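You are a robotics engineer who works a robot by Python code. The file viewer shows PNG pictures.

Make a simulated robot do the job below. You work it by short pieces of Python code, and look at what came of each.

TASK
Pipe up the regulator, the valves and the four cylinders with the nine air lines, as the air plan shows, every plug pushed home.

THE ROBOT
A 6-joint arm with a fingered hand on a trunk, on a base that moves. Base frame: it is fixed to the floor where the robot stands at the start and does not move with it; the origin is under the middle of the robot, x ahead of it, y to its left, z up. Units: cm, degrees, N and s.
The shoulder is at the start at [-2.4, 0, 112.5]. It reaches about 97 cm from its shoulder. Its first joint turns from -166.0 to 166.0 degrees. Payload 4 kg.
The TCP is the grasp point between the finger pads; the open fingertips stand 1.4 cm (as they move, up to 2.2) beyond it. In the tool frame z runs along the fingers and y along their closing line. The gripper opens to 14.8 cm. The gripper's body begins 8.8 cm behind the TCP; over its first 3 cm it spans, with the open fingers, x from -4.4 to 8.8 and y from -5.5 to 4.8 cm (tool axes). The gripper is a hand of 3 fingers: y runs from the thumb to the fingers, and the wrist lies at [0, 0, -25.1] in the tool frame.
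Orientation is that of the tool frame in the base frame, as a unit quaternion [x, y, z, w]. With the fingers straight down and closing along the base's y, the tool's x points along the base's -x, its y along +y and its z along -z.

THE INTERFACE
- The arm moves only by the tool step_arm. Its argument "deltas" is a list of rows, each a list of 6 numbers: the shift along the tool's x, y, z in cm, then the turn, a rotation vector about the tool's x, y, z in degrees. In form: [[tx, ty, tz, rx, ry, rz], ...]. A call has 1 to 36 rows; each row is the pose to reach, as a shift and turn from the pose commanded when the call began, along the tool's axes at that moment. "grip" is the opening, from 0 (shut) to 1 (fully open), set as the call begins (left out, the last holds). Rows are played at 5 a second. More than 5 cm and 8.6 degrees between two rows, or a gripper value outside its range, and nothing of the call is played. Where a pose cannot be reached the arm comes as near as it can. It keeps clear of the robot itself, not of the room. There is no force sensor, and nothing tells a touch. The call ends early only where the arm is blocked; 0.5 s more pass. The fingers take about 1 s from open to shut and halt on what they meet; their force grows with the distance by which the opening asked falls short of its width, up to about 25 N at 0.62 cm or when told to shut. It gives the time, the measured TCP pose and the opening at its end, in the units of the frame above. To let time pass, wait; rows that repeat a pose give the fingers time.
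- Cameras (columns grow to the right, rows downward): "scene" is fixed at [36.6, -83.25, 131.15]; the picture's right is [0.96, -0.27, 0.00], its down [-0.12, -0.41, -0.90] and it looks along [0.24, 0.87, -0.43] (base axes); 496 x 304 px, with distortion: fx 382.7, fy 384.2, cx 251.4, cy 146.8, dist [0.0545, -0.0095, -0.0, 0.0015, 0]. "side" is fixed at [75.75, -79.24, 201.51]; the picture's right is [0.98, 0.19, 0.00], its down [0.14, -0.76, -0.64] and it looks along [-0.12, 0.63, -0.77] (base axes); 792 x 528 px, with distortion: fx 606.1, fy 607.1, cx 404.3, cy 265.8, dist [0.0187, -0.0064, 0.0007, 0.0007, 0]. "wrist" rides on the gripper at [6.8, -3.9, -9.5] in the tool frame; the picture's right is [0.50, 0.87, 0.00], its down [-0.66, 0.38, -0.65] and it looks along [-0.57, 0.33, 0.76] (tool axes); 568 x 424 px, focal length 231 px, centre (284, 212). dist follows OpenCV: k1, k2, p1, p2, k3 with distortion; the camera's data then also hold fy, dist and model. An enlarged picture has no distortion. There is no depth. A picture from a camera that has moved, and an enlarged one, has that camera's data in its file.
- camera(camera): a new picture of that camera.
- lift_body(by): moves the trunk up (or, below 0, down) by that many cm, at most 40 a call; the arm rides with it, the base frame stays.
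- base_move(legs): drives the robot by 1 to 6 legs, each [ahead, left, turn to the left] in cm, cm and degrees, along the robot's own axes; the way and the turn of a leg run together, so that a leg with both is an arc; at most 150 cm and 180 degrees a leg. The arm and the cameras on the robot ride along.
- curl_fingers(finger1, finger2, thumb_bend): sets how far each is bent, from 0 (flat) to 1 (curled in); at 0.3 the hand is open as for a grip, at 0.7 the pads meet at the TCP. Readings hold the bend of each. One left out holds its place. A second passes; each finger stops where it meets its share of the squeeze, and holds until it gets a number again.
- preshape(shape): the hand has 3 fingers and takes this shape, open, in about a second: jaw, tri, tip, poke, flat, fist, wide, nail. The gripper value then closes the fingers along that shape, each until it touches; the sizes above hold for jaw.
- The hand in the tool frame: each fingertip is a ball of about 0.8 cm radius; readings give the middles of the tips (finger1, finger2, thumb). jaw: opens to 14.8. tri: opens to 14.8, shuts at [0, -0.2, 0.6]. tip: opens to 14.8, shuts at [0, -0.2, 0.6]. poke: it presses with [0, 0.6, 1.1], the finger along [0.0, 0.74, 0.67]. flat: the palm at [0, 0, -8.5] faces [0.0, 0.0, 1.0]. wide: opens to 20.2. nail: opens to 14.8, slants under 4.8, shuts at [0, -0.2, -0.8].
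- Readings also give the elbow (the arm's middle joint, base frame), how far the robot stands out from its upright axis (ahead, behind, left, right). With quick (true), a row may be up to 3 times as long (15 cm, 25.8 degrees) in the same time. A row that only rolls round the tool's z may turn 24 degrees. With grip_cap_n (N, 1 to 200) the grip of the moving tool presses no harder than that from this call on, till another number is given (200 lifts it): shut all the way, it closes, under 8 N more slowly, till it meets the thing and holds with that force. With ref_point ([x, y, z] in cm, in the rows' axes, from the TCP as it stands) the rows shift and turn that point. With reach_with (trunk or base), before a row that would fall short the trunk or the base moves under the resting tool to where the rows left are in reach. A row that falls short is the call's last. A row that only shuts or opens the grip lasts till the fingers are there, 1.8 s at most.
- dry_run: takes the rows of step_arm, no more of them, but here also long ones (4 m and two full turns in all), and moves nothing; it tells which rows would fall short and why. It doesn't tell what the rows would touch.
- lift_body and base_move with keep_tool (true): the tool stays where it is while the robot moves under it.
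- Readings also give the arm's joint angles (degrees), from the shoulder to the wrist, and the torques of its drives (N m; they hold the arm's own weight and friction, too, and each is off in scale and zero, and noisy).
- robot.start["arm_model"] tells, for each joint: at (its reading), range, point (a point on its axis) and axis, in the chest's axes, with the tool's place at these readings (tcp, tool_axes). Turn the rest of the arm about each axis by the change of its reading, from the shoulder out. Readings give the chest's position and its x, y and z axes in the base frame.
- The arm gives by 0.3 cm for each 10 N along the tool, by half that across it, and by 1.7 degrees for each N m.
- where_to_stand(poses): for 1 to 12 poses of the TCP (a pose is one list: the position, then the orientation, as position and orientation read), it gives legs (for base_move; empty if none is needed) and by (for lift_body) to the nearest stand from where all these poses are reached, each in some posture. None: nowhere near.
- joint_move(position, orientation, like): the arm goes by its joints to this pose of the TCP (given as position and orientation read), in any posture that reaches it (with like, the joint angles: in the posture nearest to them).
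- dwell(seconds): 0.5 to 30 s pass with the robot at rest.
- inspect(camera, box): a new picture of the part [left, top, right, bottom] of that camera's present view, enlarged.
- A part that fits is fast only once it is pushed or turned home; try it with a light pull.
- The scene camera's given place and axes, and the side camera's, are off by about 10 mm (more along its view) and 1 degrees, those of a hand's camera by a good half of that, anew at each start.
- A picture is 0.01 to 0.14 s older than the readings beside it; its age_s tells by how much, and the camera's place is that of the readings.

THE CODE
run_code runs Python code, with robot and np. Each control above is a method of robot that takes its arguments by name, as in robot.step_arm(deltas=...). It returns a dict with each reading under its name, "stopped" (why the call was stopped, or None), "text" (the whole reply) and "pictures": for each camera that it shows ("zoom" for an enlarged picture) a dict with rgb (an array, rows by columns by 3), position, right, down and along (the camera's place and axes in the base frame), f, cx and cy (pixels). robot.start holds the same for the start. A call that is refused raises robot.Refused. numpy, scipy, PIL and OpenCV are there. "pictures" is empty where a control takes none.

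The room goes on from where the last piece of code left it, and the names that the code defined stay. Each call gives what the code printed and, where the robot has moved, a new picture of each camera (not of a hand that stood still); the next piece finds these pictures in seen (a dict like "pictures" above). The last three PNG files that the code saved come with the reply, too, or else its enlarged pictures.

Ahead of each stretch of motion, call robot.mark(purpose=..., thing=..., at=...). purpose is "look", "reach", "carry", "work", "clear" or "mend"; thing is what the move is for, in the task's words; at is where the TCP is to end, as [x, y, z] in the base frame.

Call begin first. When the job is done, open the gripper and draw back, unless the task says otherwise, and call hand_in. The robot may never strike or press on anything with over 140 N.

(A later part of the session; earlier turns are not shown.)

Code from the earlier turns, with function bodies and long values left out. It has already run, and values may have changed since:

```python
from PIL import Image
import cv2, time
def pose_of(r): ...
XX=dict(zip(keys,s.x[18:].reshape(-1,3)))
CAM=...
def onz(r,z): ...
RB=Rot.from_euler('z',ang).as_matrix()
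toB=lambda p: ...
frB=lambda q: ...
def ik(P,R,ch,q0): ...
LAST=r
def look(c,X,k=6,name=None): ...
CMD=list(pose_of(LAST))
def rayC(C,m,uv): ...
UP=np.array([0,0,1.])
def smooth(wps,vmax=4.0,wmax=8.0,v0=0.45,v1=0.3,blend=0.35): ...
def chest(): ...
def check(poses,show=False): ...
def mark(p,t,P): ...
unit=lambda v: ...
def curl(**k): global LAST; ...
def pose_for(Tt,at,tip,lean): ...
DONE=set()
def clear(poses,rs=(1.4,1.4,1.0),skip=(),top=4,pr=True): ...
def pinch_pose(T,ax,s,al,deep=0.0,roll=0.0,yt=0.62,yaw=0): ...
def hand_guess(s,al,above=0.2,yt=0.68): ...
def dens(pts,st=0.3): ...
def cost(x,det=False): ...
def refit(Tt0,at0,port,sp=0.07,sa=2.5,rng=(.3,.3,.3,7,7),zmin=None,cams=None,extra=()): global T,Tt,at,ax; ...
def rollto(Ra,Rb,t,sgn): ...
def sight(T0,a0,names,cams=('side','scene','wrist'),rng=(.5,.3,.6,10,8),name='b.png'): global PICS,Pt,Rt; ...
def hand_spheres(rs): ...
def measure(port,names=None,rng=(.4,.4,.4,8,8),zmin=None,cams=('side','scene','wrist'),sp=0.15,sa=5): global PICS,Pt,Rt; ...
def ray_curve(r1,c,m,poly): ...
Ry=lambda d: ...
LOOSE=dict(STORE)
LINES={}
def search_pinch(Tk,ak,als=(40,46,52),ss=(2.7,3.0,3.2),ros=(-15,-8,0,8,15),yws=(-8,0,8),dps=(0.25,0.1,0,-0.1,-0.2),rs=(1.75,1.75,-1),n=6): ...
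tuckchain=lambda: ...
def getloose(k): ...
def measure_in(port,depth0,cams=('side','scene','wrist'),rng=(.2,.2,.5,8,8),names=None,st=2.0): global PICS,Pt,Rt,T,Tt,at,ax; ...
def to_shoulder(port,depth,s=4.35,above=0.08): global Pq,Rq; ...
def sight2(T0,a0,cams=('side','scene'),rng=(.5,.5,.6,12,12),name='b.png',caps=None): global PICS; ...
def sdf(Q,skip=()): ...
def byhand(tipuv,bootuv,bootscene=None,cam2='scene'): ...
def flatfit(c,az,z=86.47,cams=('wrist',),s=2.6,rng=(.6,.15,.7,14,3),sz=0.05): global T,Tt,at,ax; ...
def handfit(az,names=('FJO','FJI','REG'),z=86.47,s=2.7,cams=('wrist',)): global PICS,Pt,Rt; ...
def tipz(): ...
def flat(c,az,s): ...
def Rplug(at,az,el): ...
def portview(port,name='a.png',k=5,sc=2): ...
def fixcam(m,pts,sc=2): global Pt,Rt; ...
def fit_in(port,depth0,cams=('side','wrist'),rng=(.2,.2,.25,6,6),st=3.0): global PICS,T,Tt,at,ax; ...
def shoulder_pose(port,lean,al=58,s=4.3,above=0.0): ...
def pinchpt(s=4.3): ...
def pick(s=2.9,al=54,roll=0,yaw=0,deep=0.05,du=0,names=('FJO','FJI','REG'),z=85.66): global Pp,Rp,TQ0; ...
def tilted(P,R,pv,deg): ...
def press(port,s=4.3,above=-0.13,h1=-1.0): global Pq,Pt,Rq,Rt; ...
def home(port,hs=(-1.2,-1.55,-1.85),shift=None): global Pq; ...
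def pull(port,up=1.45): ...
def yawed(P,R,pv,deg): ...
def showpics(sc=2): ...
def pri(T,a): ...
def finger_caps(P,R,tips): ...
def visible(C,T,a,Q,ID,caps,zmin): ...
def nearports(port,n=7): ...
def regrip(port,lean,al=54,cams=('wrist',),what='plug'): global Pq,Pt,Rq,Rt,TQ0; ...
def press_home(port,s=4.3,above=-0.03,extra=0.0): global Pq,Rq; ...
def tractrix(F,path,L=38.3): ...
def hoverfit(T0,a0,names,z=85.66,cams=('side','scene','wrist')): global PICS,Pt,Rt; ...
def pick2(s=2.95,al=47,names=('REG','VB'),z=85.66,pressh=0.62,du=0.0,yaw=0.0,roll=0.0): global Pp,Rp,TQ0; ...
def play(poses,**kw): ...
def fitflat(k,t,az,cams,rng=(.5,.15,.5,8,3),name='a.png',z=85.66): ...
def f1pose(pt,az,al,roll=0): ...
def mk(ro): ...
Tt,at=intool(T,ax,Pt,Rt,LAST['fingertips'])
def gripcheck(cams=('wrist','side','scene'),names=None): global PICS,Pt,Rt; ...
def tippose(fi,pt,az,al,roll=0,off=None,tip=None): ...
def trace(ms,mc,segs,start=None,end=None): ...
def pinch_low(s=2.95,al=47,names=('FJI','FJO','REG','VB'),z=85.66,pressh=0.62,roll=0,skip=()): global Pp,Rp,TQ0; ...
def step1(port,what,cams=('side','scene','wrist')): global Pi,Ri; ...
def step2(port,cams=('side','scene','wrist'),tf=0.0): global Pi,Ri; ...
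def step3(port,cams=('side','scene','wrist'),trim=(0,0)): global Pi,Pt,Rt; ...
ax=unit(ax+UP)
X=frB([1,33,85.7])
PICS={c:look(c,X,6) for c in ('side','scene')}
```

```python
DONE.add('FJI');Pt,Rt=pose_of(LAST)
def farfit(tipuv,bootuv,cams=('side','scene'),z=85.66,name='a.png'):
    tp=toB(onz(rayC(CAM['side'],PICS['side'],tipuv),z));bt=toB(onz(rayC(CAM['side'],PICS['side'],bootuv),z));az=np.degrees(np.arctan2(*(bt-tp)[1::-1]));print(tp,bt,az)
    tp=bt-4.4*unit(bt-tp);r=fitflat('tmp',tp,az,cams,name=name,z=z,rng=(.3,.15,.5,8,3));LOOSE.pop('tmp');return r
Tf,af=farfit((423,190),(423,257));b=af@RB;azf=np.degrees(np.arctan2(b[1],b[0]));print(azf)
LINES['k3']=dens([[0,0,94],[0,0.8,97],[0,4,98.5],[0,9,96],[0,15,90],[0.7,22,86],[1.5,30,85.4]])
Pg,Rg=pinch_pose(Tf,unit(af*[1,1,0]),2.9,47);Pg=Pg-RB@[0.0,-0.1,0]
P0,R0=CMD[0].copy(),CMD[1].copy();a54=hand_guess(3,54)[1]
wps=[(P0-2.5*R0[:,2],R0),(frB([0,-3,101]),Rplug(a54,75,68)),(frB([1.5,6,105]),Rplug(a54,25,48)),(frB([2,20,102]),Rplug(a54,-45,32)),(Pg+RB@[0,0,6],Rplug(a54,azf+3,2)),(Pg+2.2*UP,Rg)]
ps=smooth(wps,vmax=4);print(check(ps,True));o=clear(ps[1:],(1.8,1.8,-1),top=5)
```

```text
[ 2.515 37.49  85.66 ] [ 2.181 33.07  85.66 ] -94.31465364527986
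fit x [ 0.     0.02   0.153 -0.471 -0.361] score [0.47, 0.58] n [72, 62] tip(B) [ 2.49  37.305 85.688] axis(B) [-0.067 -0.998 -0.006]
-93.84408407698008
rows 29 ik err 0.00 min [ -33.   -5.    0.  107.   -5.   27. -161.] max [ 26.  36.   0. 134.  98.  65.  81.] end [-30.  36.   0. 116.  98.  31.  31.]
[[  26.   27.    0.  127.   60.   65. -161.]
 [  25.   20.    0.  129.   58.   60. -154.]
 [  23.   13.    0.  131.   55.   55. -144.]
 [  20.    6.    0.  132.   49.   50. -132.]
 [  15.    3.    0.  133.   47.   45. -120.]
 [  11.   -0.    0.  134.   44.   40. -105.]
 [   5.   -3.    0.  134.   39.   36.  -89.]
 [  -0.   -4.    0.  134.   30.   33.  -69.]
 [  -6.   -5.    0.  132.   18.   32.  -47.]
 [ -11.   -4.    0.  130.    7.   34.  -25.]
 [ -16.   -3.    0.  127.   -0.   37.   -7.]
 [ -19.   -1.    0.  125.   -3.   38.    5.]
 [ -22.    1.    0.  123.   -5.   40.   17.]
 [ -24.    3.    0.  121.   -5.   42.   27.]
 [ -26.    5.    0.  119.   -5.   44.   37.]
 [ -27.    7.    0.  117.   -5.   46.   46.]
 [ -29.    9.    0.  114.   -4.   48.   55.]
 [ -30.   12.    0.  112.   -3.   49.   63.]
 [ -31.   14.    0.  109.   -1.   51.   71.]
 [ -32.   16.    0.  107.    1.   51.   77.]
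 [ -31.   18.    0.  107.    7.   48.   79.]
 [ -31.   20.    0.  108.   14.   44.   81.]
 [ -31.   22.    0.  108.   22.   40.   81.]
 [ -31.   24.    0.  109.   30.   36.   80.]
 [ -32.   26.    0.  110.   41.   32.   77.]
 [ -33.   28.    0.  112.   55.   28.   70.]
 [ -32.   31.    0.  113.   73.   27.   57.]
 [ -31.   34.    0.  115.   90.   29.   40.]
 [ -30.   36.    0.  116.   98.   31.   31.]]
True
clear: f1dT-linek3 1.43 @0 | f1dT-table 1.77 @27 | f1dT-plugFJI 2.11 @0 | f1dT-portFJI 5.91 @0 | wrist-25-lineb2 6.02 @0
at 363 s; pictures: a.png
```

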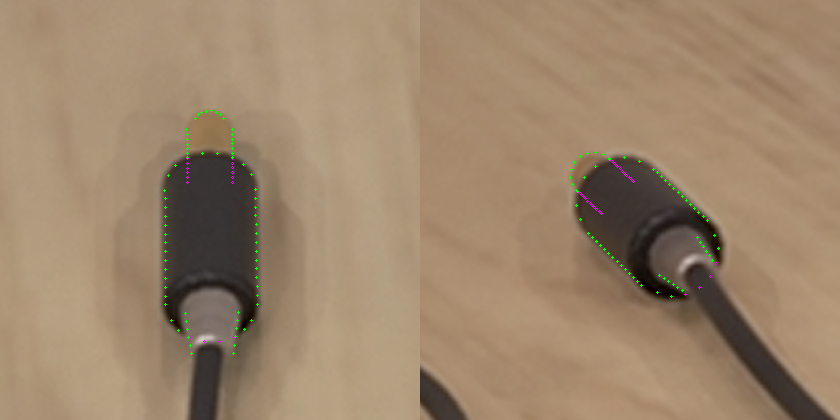

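```python
Pg,Rg=pinch_pose(Tf,unit(af*[1,1,0]),2.9,48);Pg=Pg-RB@[0.0,-0.1,0]
wps=[(P0-2.5*R0[:,2],R0),(frB([0,-3,101]),Rplug(a54,75,68)),(frB([1.5,6,105]),Rplug(a54,20,44)),(frB([2,21,101]),Rplug(a54,-50,18)),(Pg+RB@[0,-0.7,5.5],Rplug(a54,azf+3,-3)),(Pg+2.2*UP,Rg)]
ps=smooth(wps,vmax=4);assert check(ps);o=clear(ps[1:],(1.8,1.8,-1),top=3);assert o[0][1][0]>0.8
mark('clear','first plug of the black line',wps[1][0])
curl(finger1=0.652,finger2=0.652)
mark('reach','second plug of the black line',Pg)
play(ps)
hoverfit(Tf,af,['FJO','REG','VB','S1'])
```

```text
rows 29 ik err 0.00 min [ -30.   -4.    0.  106.   -2.   30. -161.] max [ 26.  35.   0. 134.  96.  65.  67.] end [-30.  35.   0. 116.  96.  30.  33.]
clear: f1dT-linek3 1.41 @0 | f1dT-table 1.77 @27 | f1dT-plugFJI 2.07 @0
t 364.1 None bend [0.65, 0.65, 0.98] tips [[1.57, 0.81, 0.67], [-1.51, 0.79, 0.58], [-0.09, 2.79, -3.44]] err [-0.283 -0.034  0.063] tq [1.28, -15.78, -0.15, -4.14, 0.14, 0.62, 0.11]
t 370.3 stopped None TCP(B) [ 2.013 34.314 88.54 ] err [-0.291 -0.31  -0.149] [0.081 0.345 0.008] gap 3.3
  tips [[1.57, 0.81, 0.67], [-1.51, 0.79, 0.58], [-0.09, 2.79, -3.44]] q [-30.4, 35.2, 0.0, 116.4, 96.5, 30.5, 33.1] tq [-0.6, -19.25, -0.15, -5.23, 0.15, 0.54, 0.05]
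seen []
true-cmd [-0.279 -0.415 -0.126] [-0.053  0.255 -0.028]
fit x [0.009 0.026 0.192 0.315 0.276] score [0, 0.61, 0.34] n [0, 54, 51] tip(B) [ 2.476 37.114 85.68 ] axis(B) [-0.073 -0.997  0.005]
tip in tool [ 0.266 -0.253  4.101] axis [-0.005  0.741 -0.672] alpha 47.79562062488786
  s 3.09 dist 2.25 x 1.32 above 1.83
  s 3.15 dist 2.60 x -1.76 above 1.91
  s 7.32 dist 3.56 x -0.32 above 3.54
az -94.1591156001075
[87.49 87.59]
at 370 s; pictures: scene, wrist, side, b.png
```

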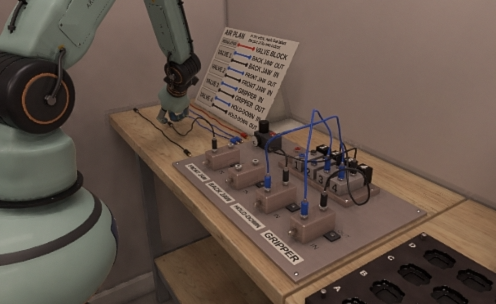

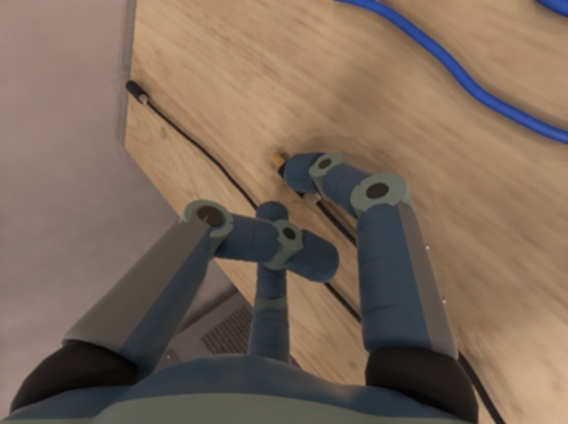

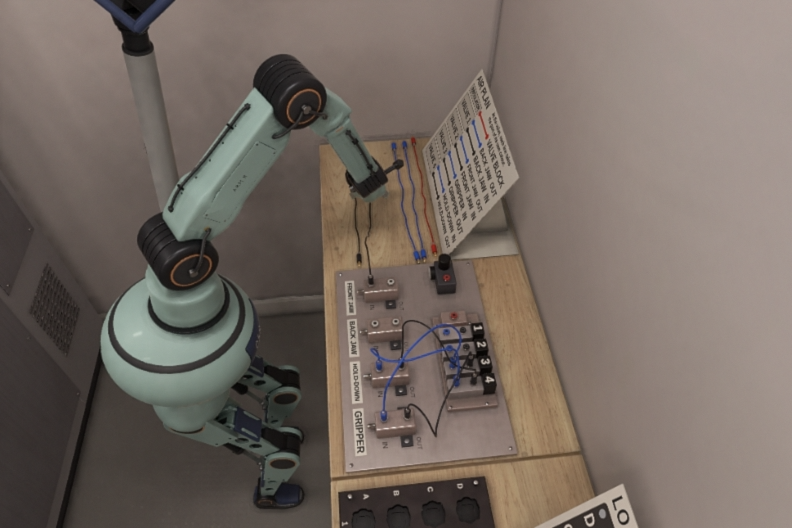

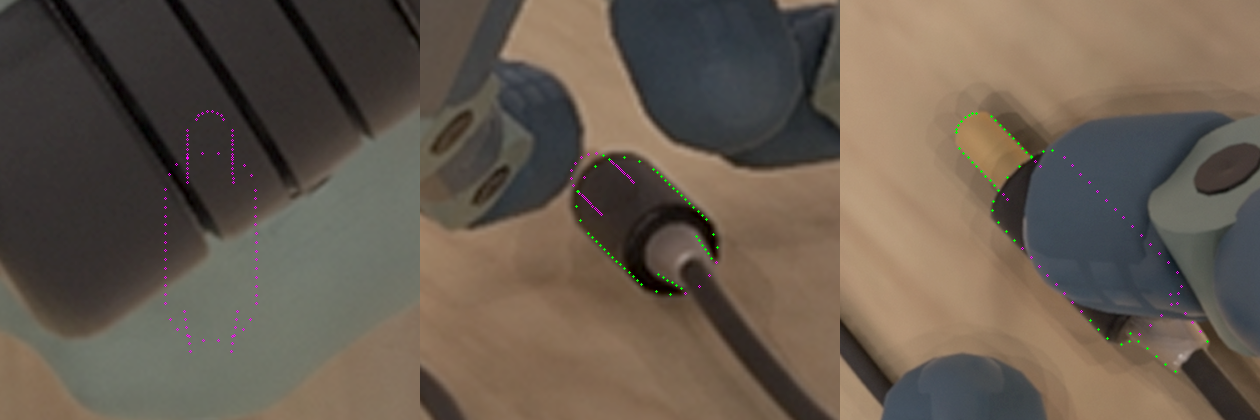

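```python
pick2(s=2.9,al=47,names=('REG','VB'),z=85.66,pressh=0.62)
```

```text
t 371.7 stopped None TCP(B) [ 2.334 34.749 86.89 ] err [-0.219 -0.008  0.511] [ 0.209 -0.055  0.337] gap 3.26
  tips [[1.38, 0.82, 0.59], [-1.51, 0.79, 0.58], [-0.09, 2.79, -3.44]] q [-29.8, 38.5, 0.0, 115.2, 100.6, 32.1, 28.0] tq [0.12, -11.9, -0.17, -1.38, -0.52, -1.61, 0.14]
F [ 0.607  0.879 13.514] [85.9  85.93]
t 372.8 None bend [0.69, 0.69, 1.0] tips [[1.09, 0.29, 0.41], [-1.23, 0.23, 0.46], [-0.02, 2.75, -3.71]] err [-0.248  0.032  0.051] tq [-0.68, -18.34, -0.23, -4.3, 0.02, 0.24, 0.03]
F [0.619 0.558 1.693] [85.92 85.95]
seen []
true-cmd [-0.298 -0.078 -0.083] [0.012 0.232 0.284]
fit x [ 0.03   0.007  0.059  0.145 -0.245] score [0.35] n [57] tip(B) [ 2.434 37.562 85.672] axis(B) [-0.075 -0.997 -0.004]
tip in tool [-0.013 -1.688  2.427] axis [-0.007  0.734 -0.679] alpha 47.252223816845095
  s 2.81 dist 1.13 x 1.12 above 0.14
  s 2.75 dist 1.20 x -1.20 above 0.14
  s 7.42 dist 1.49 x 0.05 above 1.49
az -94.30424253849318
at 373 s; pictures: scene, wrist, side, b.png
```

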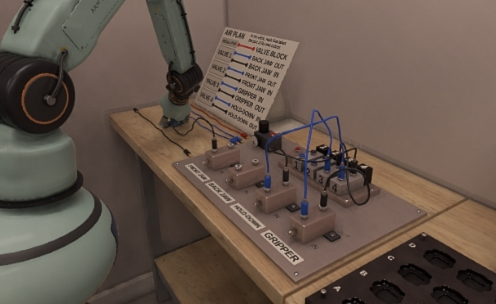

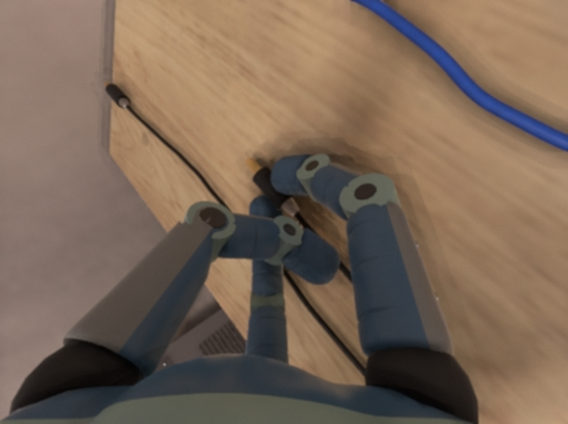

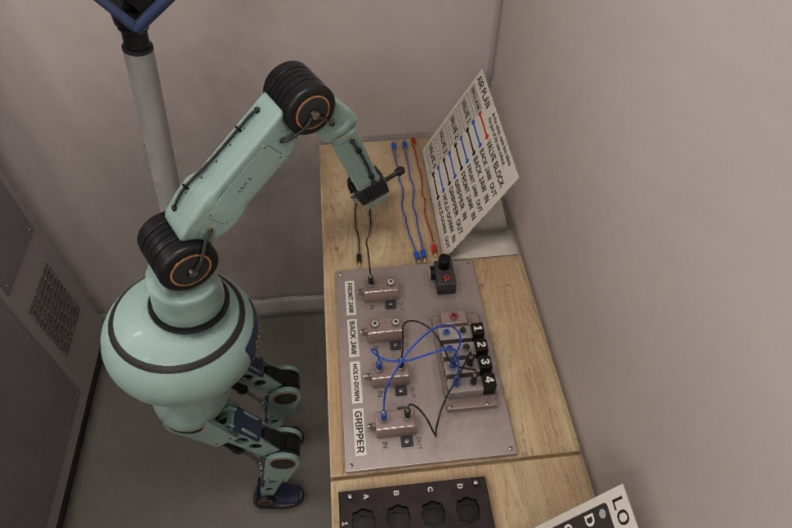

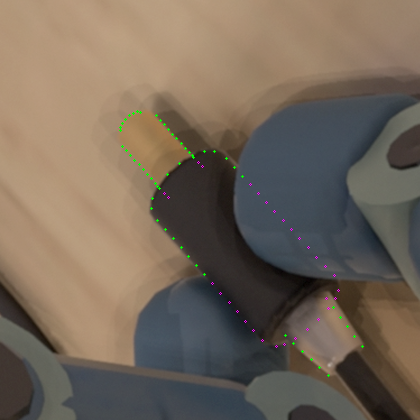

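```python
LINES.pop('k3',None)
for lean in (50,58,65,72,80,90):
    P_,R_=pose_for(Tt,at,XX['V2k']-0.6*UP,lean);q,e=ik(P_,R_,chest(),np.array([-10,30,0,110,-70,55,100.]));print(lean,q.round(),round(e,2),end=' ');clear([(P_,R_)],(1.9,1.9,-1),top=5,skip=('portV2k',))
Ph,Rh=pose_for(Tt,at,XX['V2k']+1.3*UP,70)
P0=CMD[0].copy()
wps=[(P0+RB@[0,-0.2,2],CMD[1].copy()),(frB([4,30,94]),Rplug(at,-97,25)),(frB([10,20,101]),Rplug(at,-105,52)),(frB([16.5,6,104]),Rplug(at,-112,72)),(frB([20,-8,101.5]),Rplug(at,-112,84)),(Ph+RB@[0.2,1.2,2.3],Rplug(at,-110,89)),(Ph,Rh)]
ps=smooth(wps,vmax=3);print(check(ps,True));o=clear(ps[2:],(1.4,1.4,-1),top=5)
A=XX['FJI']+3.2*UP
print([round(float(np.linalg.norm(p+r@(Tt+4.4*at)-A)),1) for p,r in ps])
```

```text
50 [ -0.  60.   0.  51. -34.  95. 137.] 0.0 clear: wrist-25-wall 1.22 @0 | f1dT-plugV3k 1.58 @0 | f1dT-sol2 1.65 @0 | f1dT-sol3 1.89 @0 | thm-sol1 1.97 @0
58 [ -1.  56.   0.  60. -38.  88. 135.] 0.0 clear: f1dT-sol2 1.60 @0 | f1dT-plugV3k 1.79 @0 | f1dT-sol3 1.91 @0 | thm-sol1 1.97 @0 | f2dT-portV2b 2.12 @0
65 [ -3.  52.   0.  67. -41.  82. 134.] 0.0 clear: f1dT-sol2 1.57 @0 | f1dT-sol3 1.95 @0 | thm-sol1 1.97 @0 | f1dT-plugV3k 1.99 @0 | f2dT-portV2b 2.09 @0
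72 [ -3.  49.   0.  74. -45.  76. 133.] 0.0 clear: f1dT-sol2 1.55 @0 | thm-sol1 1.97 @0 | f1dT-sol3 2.03 @0 | f2dT-portV2b 2.07 @0 | f1dT-plugV3k 2.19 @0
80 [ -4.  46.   0.  82. -50.  70. 133.] 0.0 clear: f1dT-sol2 1.54 @0 | f2dT-portV2b 2.08 @0 | thm-sol1 2.10 @0 | f1dT-sol3 2.14 @0 | thm-portV1k 2.28 @0
90 [ -5.  42.   0.  90. -57.  62. 132.] 0.0 clear: f1dT-sol2 1.53 @0 | f2dT-portV2b 2.12 @0 | thm-portV1k 2.24 @0 | f1dT-sol3 2.32 @0 | thm-sol1 2.47 @0
rows 25 ik err 0.00 min [-34.  26.   0.  65. -44.  23.  31.] max [ -3.  48.   0. 115.  99.  89. 142.] end [ -3.  48.   0.  72. -44.  79. 132.]
[[-30.  37.   0. 115.  99.  31.  31.]
 [-31.  33.   0. 115.  83.  26.  48.]
 [-33.  29.   0. 112.  55.  23.  78.]
 [-34.  27.   0. 109.  27.  26. 106.]
 [-34.  26.   0. 105.  11.  34. 122.]
 [-34.  26.   0. 101.   3.  41. 131.]
 [-33.  26.   0.  97.  -3.  49. 136.]
 [-33.  27.   0.  92.  -7.  57. 139.]
 [-32.  29.   0.  87. -11.  65. 142.]
 [-30.  30.   0.  84. -13.  69. 142.]
 [-28.  31.   0.  81. -15.  74. 141.]
 [-26.  33.   0.  78. -18.  78. 141.]
 [-24.  35.   0.  74. -20.  82. 140.]
 [-22.  37.   0.  71. -22.  86. 139.]
 [-20.  38.   0.  69. -25.  88. 138.]
 [-18.  40.   0.  68. -27.  88. 137.]
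 [-16.  41.   0.  68. -29.  89. 135.]
 [-14.  42.   0.  67. -32.  89. 134.]
 [-12.  44.   0.  65. -34.  89. 132.]
 [-10.  45.   0.  66. -36.  88. 131.]
 [ -8.  45.   0.  69. -38.  85. 131.]
 [ -6.  45.   0.  71. -40.  83. 131.]
 [ -4.  46.   0.  72. -42.  81. 131.]
 [ -3.  47.   0.  72. -43.  80. 132.]
 [ -3.  48.   0.  72. -44.  79. 132.]]
True
clear: f1dT-plugV3k 2.59 @22 | f1dT-linek4 2.70 @22 | cam-sign 2.70 @13 | f2d-lineb1 3.22 @21 | f1dT-sol2 3.31 @22
[33.8, 32.3, 30.7, 29.2, 27.5, 25.7, 24.3, 23.2, 22.3, 21.1, 20.2, 19.7, 19.7, 20.0, 20.1, 20.2, 20.7, 21.6, 22.8, 23.6, 24.4, 25.5, 26.6, 26.9, 27.1]
at 373 s; pictures: none, as the robot has not moved
```

```python
Ph,Rh=pose_for(Tt,at,XX['V2k']+1.3*UP,66)
mark('carry','second plug of the black line to valve 2, black port',Ph)
wps=[(P0+RB@[0.2,-0.2,2],CMD[1].copy()),(frB([5,30,94]),Rplug(at,-99,25)),(frB([10,20,101]),Rplug(at,-106,52)),(frB([16,6,104]),Rplug(at,-112,72)),(frB([19.5,-8,101.5]),Rplug(at,-114,84))]
ps=smooth(wps,vmax=3,wmax=6.5);assert check(ps);o=clear(ps[3:],(1.4,1.4,-1),top=3);assert o[0][1][0]>0.8
play(ps);gripcheck()
```

```text
rows 21 ik err 0.00 min [-34.  27.   0.  65. -34.  23.  31.] max [-11.  45.   0. 115.  98.  90. 143.] end [-11.  45.   0.  65. -34.  90. 133.]
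clear: cam-sign 3.15 @12 | f1dT-table 5.69 @0 | wrist-25-wall 6.17 @17
t 377.5 stopped None TCP(B) [ 19.42   -8.108 101.42 ] err [-0.08  -0.108 -0.08 ] [0.03  0.286 0.168] gap 3.34
  tips [[1.08, 0.45, 0.53], [-1.25, 0.29, 0.5], [-0.02, 2.75, -3.71]] q [-10.7, 44.5, 0.0, 65.0, -34.0, 90.1, 132.6] tq [-0.57, -24.21, -0.01, -7.35, -0.65, 0.23, 0.1]
seen ['BJO', 'FJO', 'REG', 'V1b', 'V1k', 'V2b', 'VB']
pnp 7 maxerr 0.39 bad []
true-cmd [ 0.055 -0.185  0.003] [0.059 0.22  0.274]
fit x [-0.12  -0.098 -0.016 -1.016 -1.12 ] score [0.4, 0.38, 0.41] n [56, 37, 57] tip(B) [19.309 -8.569 98.539] axis(B) [-0.058 -0.114  0.992]
tip in tool [-0.042 -1.618  2.525] axis [-0.018  0.75  -0.661] alpha 48.63516421795173
  s 2.85 dist 1.18 x 1.17 above 0.13
  s 2.79 dist 1.18 x -1.16 above 0.26
  s 7.40 dist 1.80 x 0.16 above 1.79
moved in hand [-0.029  0.07   0.098] 1.51225311988026  tip-port [19.308 25.023  7.703] tilt [-3.309 -6.546]
at 378 s; pictures: scene, wrist, side, b.png
```

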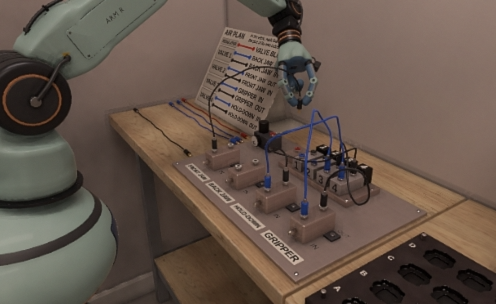

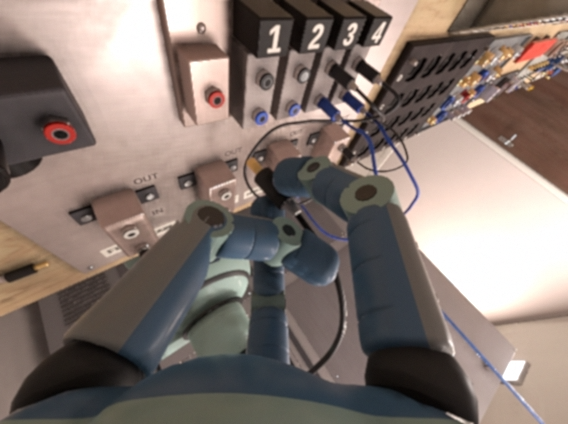

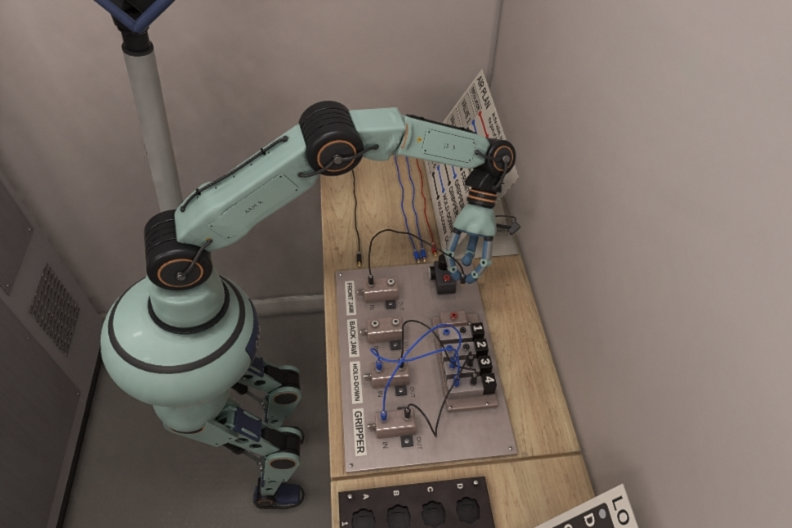

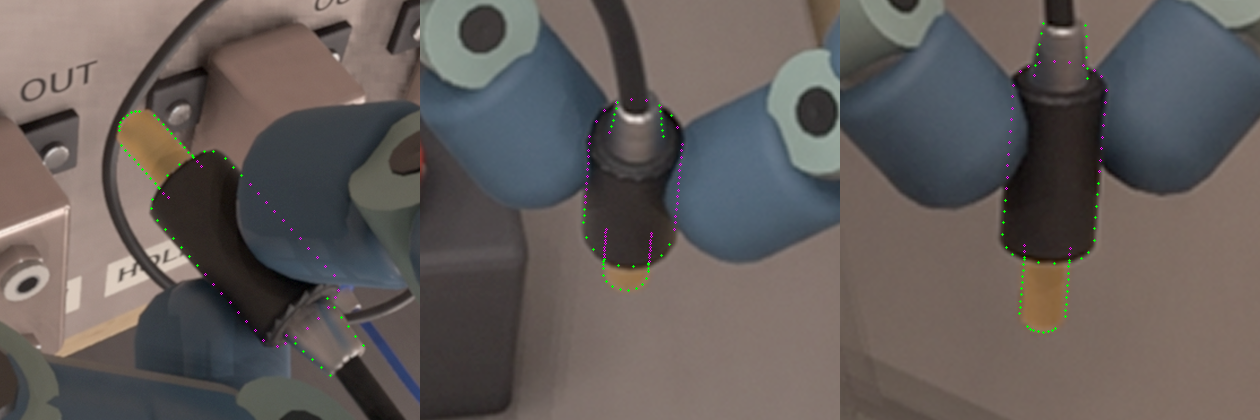

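```python
Ph,Rh=pose_for(Tt,at,XX['V2k']+1.3*UP,66);Ph=Ph-RB@[.05,-.15,0]
ps=smooth([(Ph+RB@[0.2,1.2,2.0],Rplug(at,-114,89)),(Ph,Rh)],vmax=3);assert check(ps);o=clear(ps,(1.4,1.4,-1),top=3);assert o[0][1][0]>0.8
play(ps);TQ0=list(LAST['joint torques'])
measure('V2k',sp=.35,sa=10,rng=(.7,.7,.5,14,14));portview('V2k')
```

```text
rows 6 ik err 0.00 min [-10.  45.   0.  66. -42.  84. 132.] max [ -3.  51.   0.  68. -35.  89. 133.] end [ -3.  51.   0.  68. -42.  84. 133.]
clear: f1dT-plugV3k 2.83 @5 | f1dT-linek4 2.94 @5 | f1dT-sol2 3.31 @5
t 379.7 stopped None TCP(B) [ 19.122 -18.307  95.18 ] err [-0.14   0.023  0.066] [0.05  0.257 0.05 ] gap 3.34
  tips [[1.08, 0.45, 0.53], [-1.25, 0.29, 0.5], [-0.02, 2.75, -3.71]] q [-3.2, 50.8, 0.0, 67.9, -42.4, 83.8, 132.5] tq [0.19, -24.89, -0.27, -6.97, -0.73, 0.34, 0.17]
seen ['V2k', 'V2b', 'V1k', 'V1b', 'VB']
pnp 5 maxerr 0.30 bad []
true-cmd [-0.047 -0.163 -0.13 ] [ 0.018  0.208 -0.094]
fit x [-0.035 -0.003  0.006  0.56  -0.358] score [0.41, 0.59, 0.41] n [40, 57, 56] tip(B) [ 18.796 -19.26   92.11 ] axis(B) [-0.003  0.009  1.   ]
tip in tool [-0.02  -1.586  2.551] axis [-0.028  0.746 -0.666] alpha 48.27225226614736
  s 2.83 dist 1.19 x 1.18 above 0.15
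  s 2.80 dist 1.19 x -1.15 above 0.28
  s 7.40 dist 1.80 x 0.21 above 1.78
moved in hand [0.022 0.032 0.026] 0.6646776810229278  tip-port [-0.104 -0.058  1.178] tilt [-0.15   0.542]
at 380 s; pictures: scene, wrist, side, b.png, a.png
```

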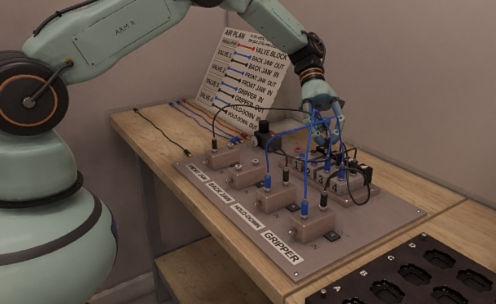

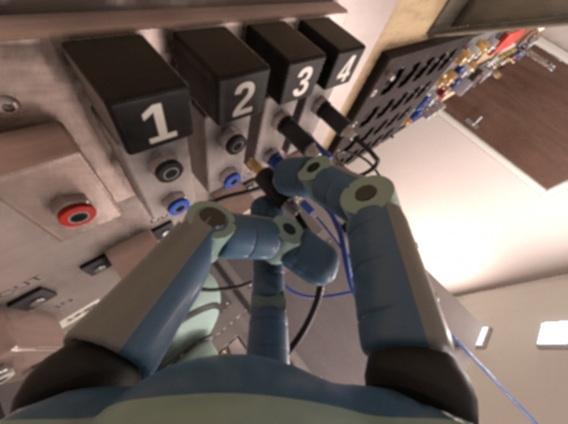

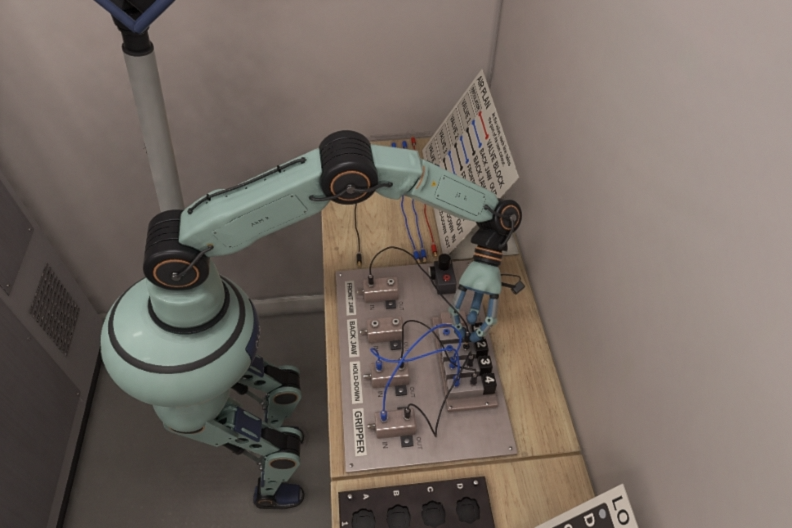

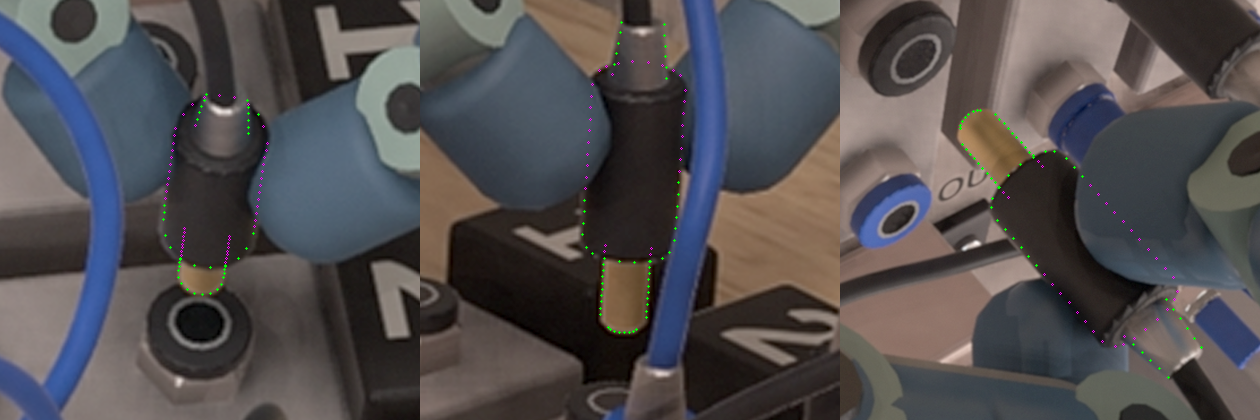

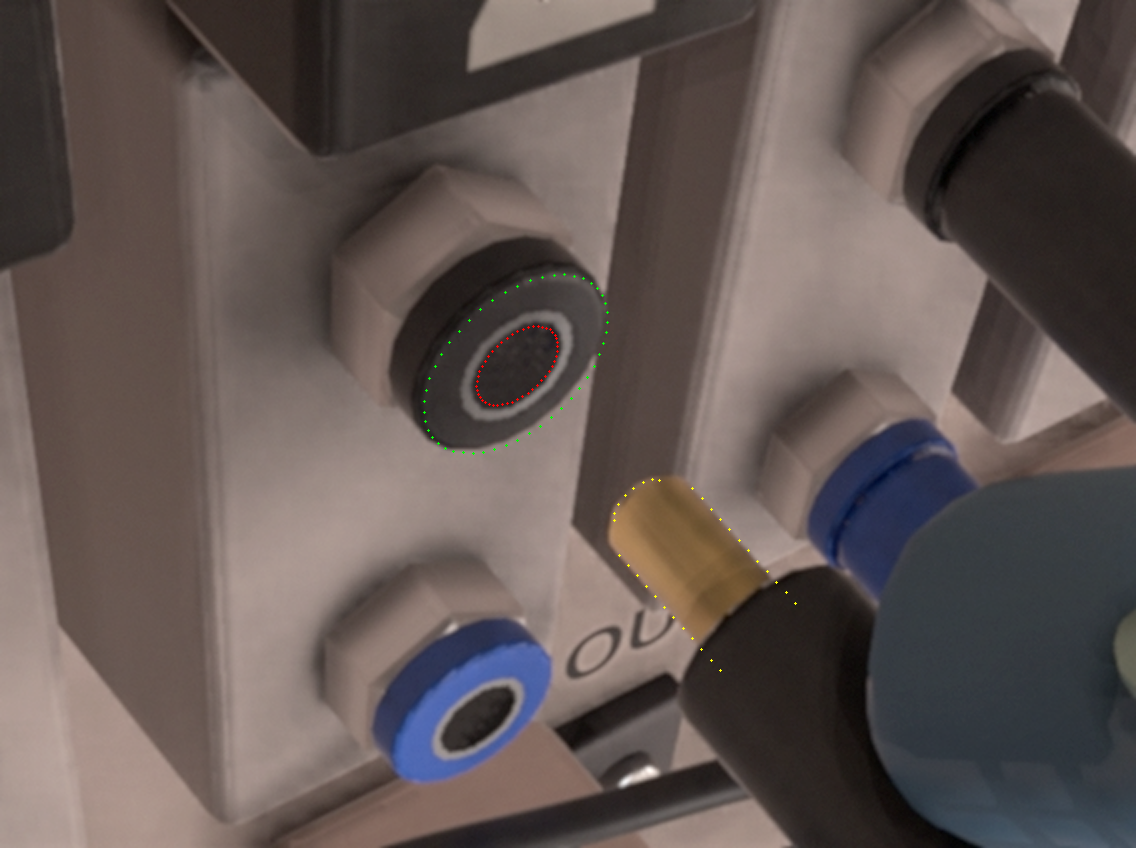

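```python
step1('V2k','second plug of the black line: push into valve 2, black port')
```

```text
t 380.7 stopped None TCP(B) [ 19.19  -18.359  94.11 ] err [-0.184 -0.059 -0.134] [0.211 0.234 0.007] gap 3.34
  tips [[1.08, 0.45, 0.53], [-1.25, 0.29, 0.5], [-0.02, 2.75, -3.71]] q [-3.0, 51.6, 0.0, 67.5, -42.0, 83.2, 132.2] tq [-0.04, -24.89, -0.34, -7.02, -0.61, 0.35, 0.13]
[ 0.103 -0.571 -0.04 ]
seen ['V2k', 'V2b', 'V1k', 'VB']
pnp 4 maxerr 0.33 bad []
true-cmd [-0.052 -0.241 -0.129] [ 0.116  0.218 -0.008]
fit x [-0.006 -0.005  0.002  0.324 -0.046] score [0.45, 0.42, 0.39] n [40, 57, 57] tip(B) [ 18.892 -19.289  91.236] axis(B) [-0.001  0.004  1.   ]
tip in tool [-0.019 -1.576  2.559] axis [-0.031  0.742 -0.669] alpha 47.99689547540744
  s 2.83 dist 1.20 x 1.19 above 0.15
  s 2.80 dist 1.18 x -1.14 above 0.28
  s 7.41 dist 1.78 x 0.23 above 1.76
moved in hand [0.001 0.01  0.008] 0.32727517059264066  tip-port [-0.008 -0.087  0.303] tilt [-0.037  0.226]
at 381 s; pictures: scene, wrist, side, b.png, a.png
```

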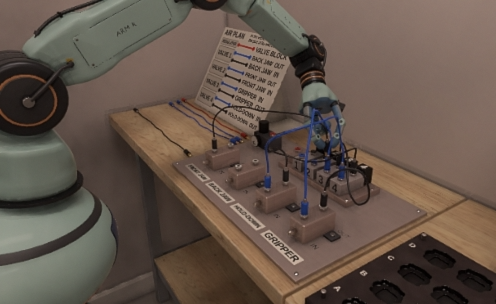

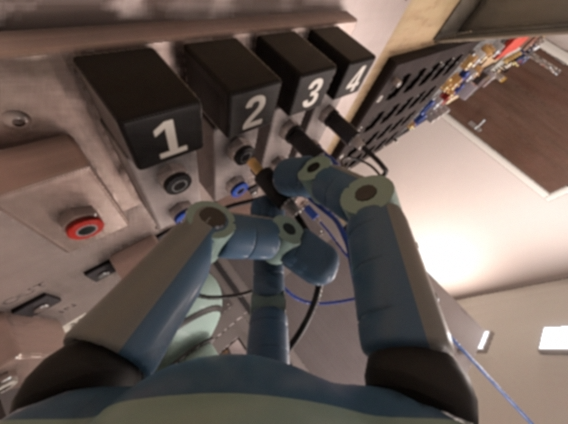

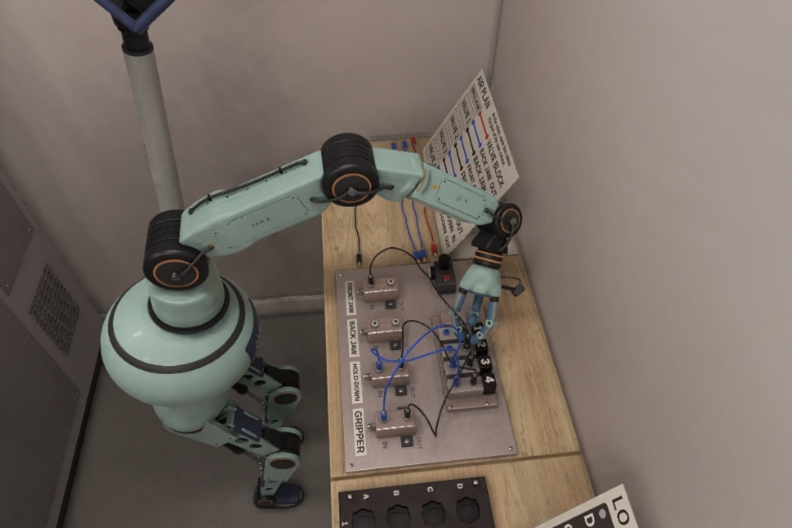

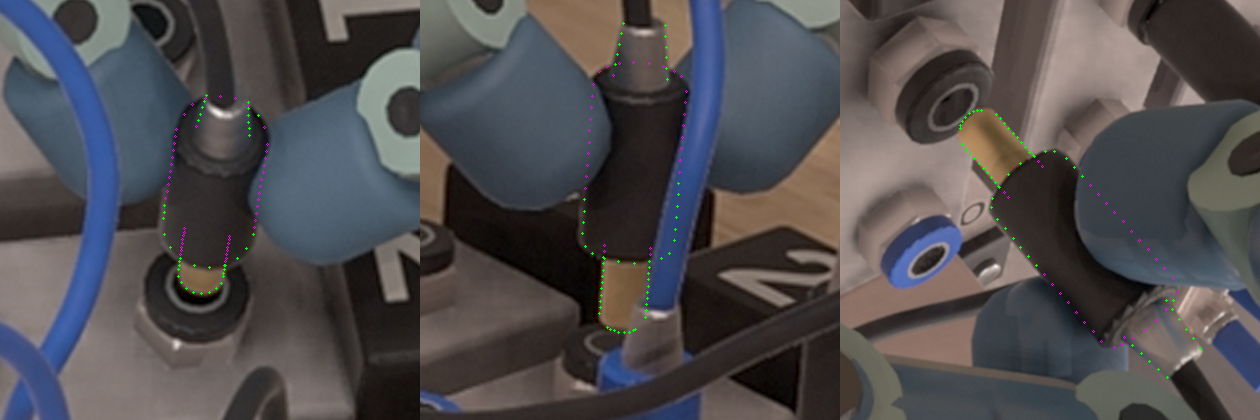

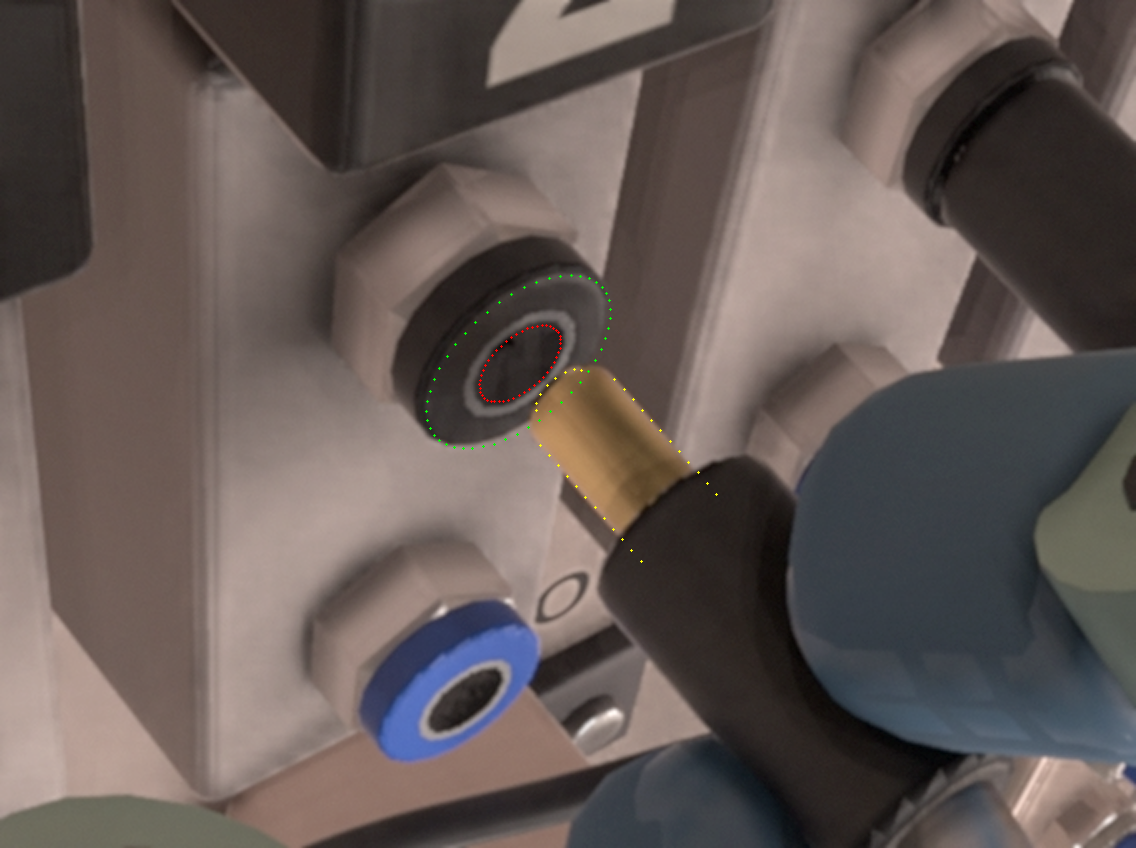

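```python
step2('V2k')
```

```text
t 381.5 stopped None TCP(B) [ 19.243 -18.323  93.63 ] err [-0.139 -0.11  -0.161] [0.211 0.234 0.007] gap 3.31
  tips [[1.08, 0.45, 0.53], [-1.25, 0.29, 0.5], [-0.02, 2.75, -3.71]] q [-3.0, 52.1, 0.0, 67.3, -41.9, 83.1, 132.5] tq [0.06, -24.46, -0.28, -7.17, -0.61, 0.42, 0.06]
[ 0.291 -0.486 -0.119]
seen ['V2b', 'V1k', 'VB', 'FJO']
pnp 4 maxerr 0.23 bad []
true-cmd [-0.048 -0.198 -0.117] [ 0.154  0.263 -0.045]
fit x [-0.033 -0.068 -0.002  1.891  1.777] score [0.38, 0.41, 0.36] n [32, 47, 45] tip(B) [ 18.796 -19.23   90.795] axis(B) [0.031 0.036 0.999]
tip in tool [-0.088 -1.505  2.642] axis [-0.015  0.714 -0.7  ] alpha 45.54327584650185
  s 2.86 dist 1.22 x 1.21 above 0.14
  s 2.80 dist 1.15 x -1.12 above 0.27
  s 7.48 dist 1.56 x 0.18 above 1.55
moved in hand [-0.068  0.071  0.082] 2.593569869250081  tip-port [-0.104 -0.027 -0.138] tilt [1.783 2.077]
at 382 s; pictures: scene, wrist, side, b.png, a.png
```

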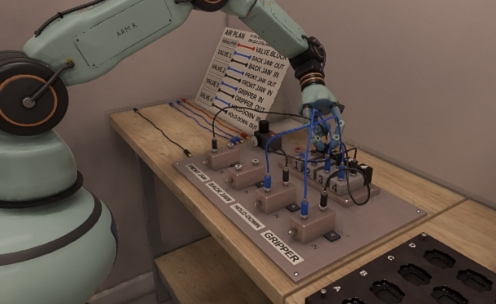

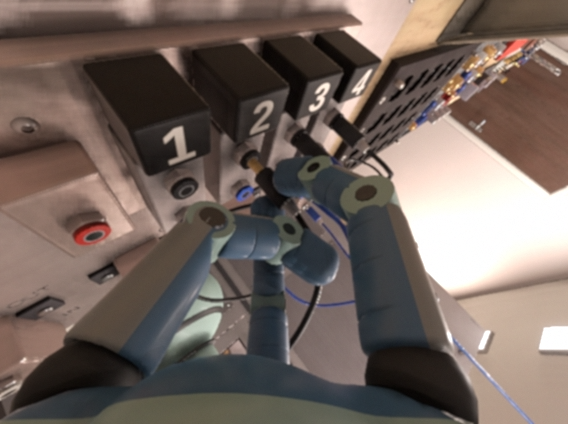

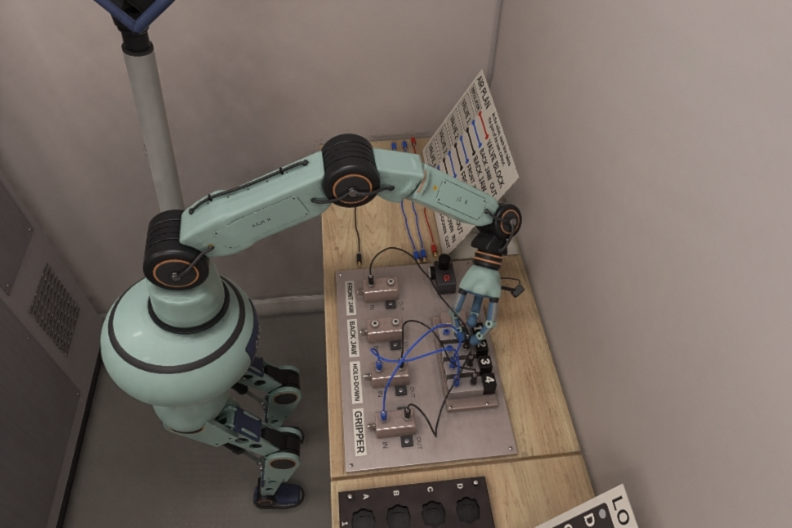

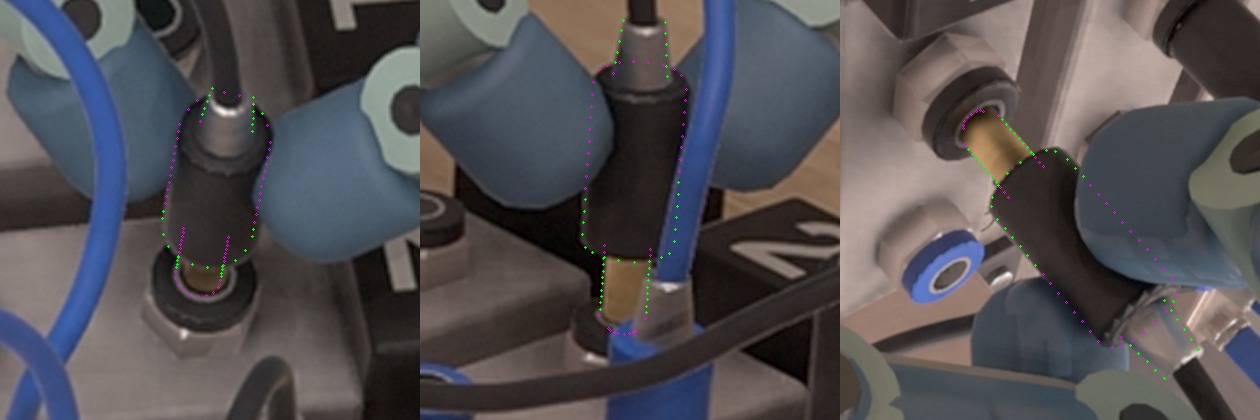

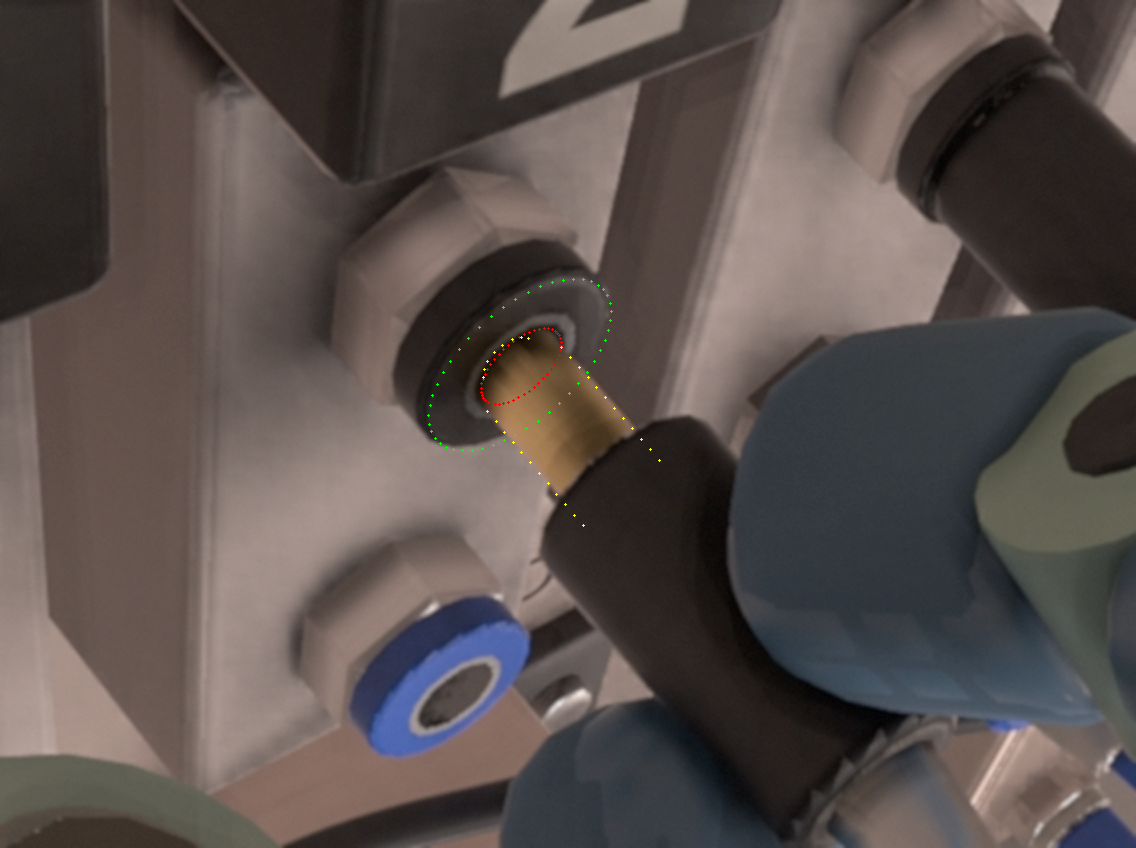

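```python
step3('V2k',trim=(0.03,0.02))
```

```text
t 382.6 stopped None TCP(B) [ 19.252 -18.054  93.2  ] err [-0.16   0.14   0.109] [0.014 0.305 0.014] gap 3.28
  tips [[1.18, 0.56, 0.44], [-1.18, 0.53, 0.4], [-0.02, 2.75, -3.71]] q [-3.2, 52.8, 0.0, 66.8, -42.0, 83.0, 132.8] tq [0.76, -22.6, -0.44, -6.25, -0.2, -0.38, 0.13]
[-0.453  0.563  4.827]
seen ['V2b', 'V1k', 'VB']
pnp 3 maxerr 0.21 bad []
true-cmd [-0.056 -0.077  0.076] [ 0.089  0.182 -0.033]
fit x [ 0.061 -0.014  0.069  2.45   0.047] score [0.39, 0.37, 0.38] n [29, 46, 40] tip(B) [ 18.886 -19.192  90.452] axis(B) [0.001 0.043 0.999]
tip in tool [ 0.005 -1.335  2.58 ] axis [-0.044  0.717 -0.695] alpha 45.95707503681645
  s 2.80 dist 1.32 x 1.30 above 0.22
  s 2.91 dist 1.09 x -1.06 above 0.27
  s 7.31 dist 1.70 x 0.30 above 1.67
tip-port [-0.014  0.01  -0.48 ] tilt [0.047 2.448]
at 383 s; pictures: scene, wrist, side, b.png
```

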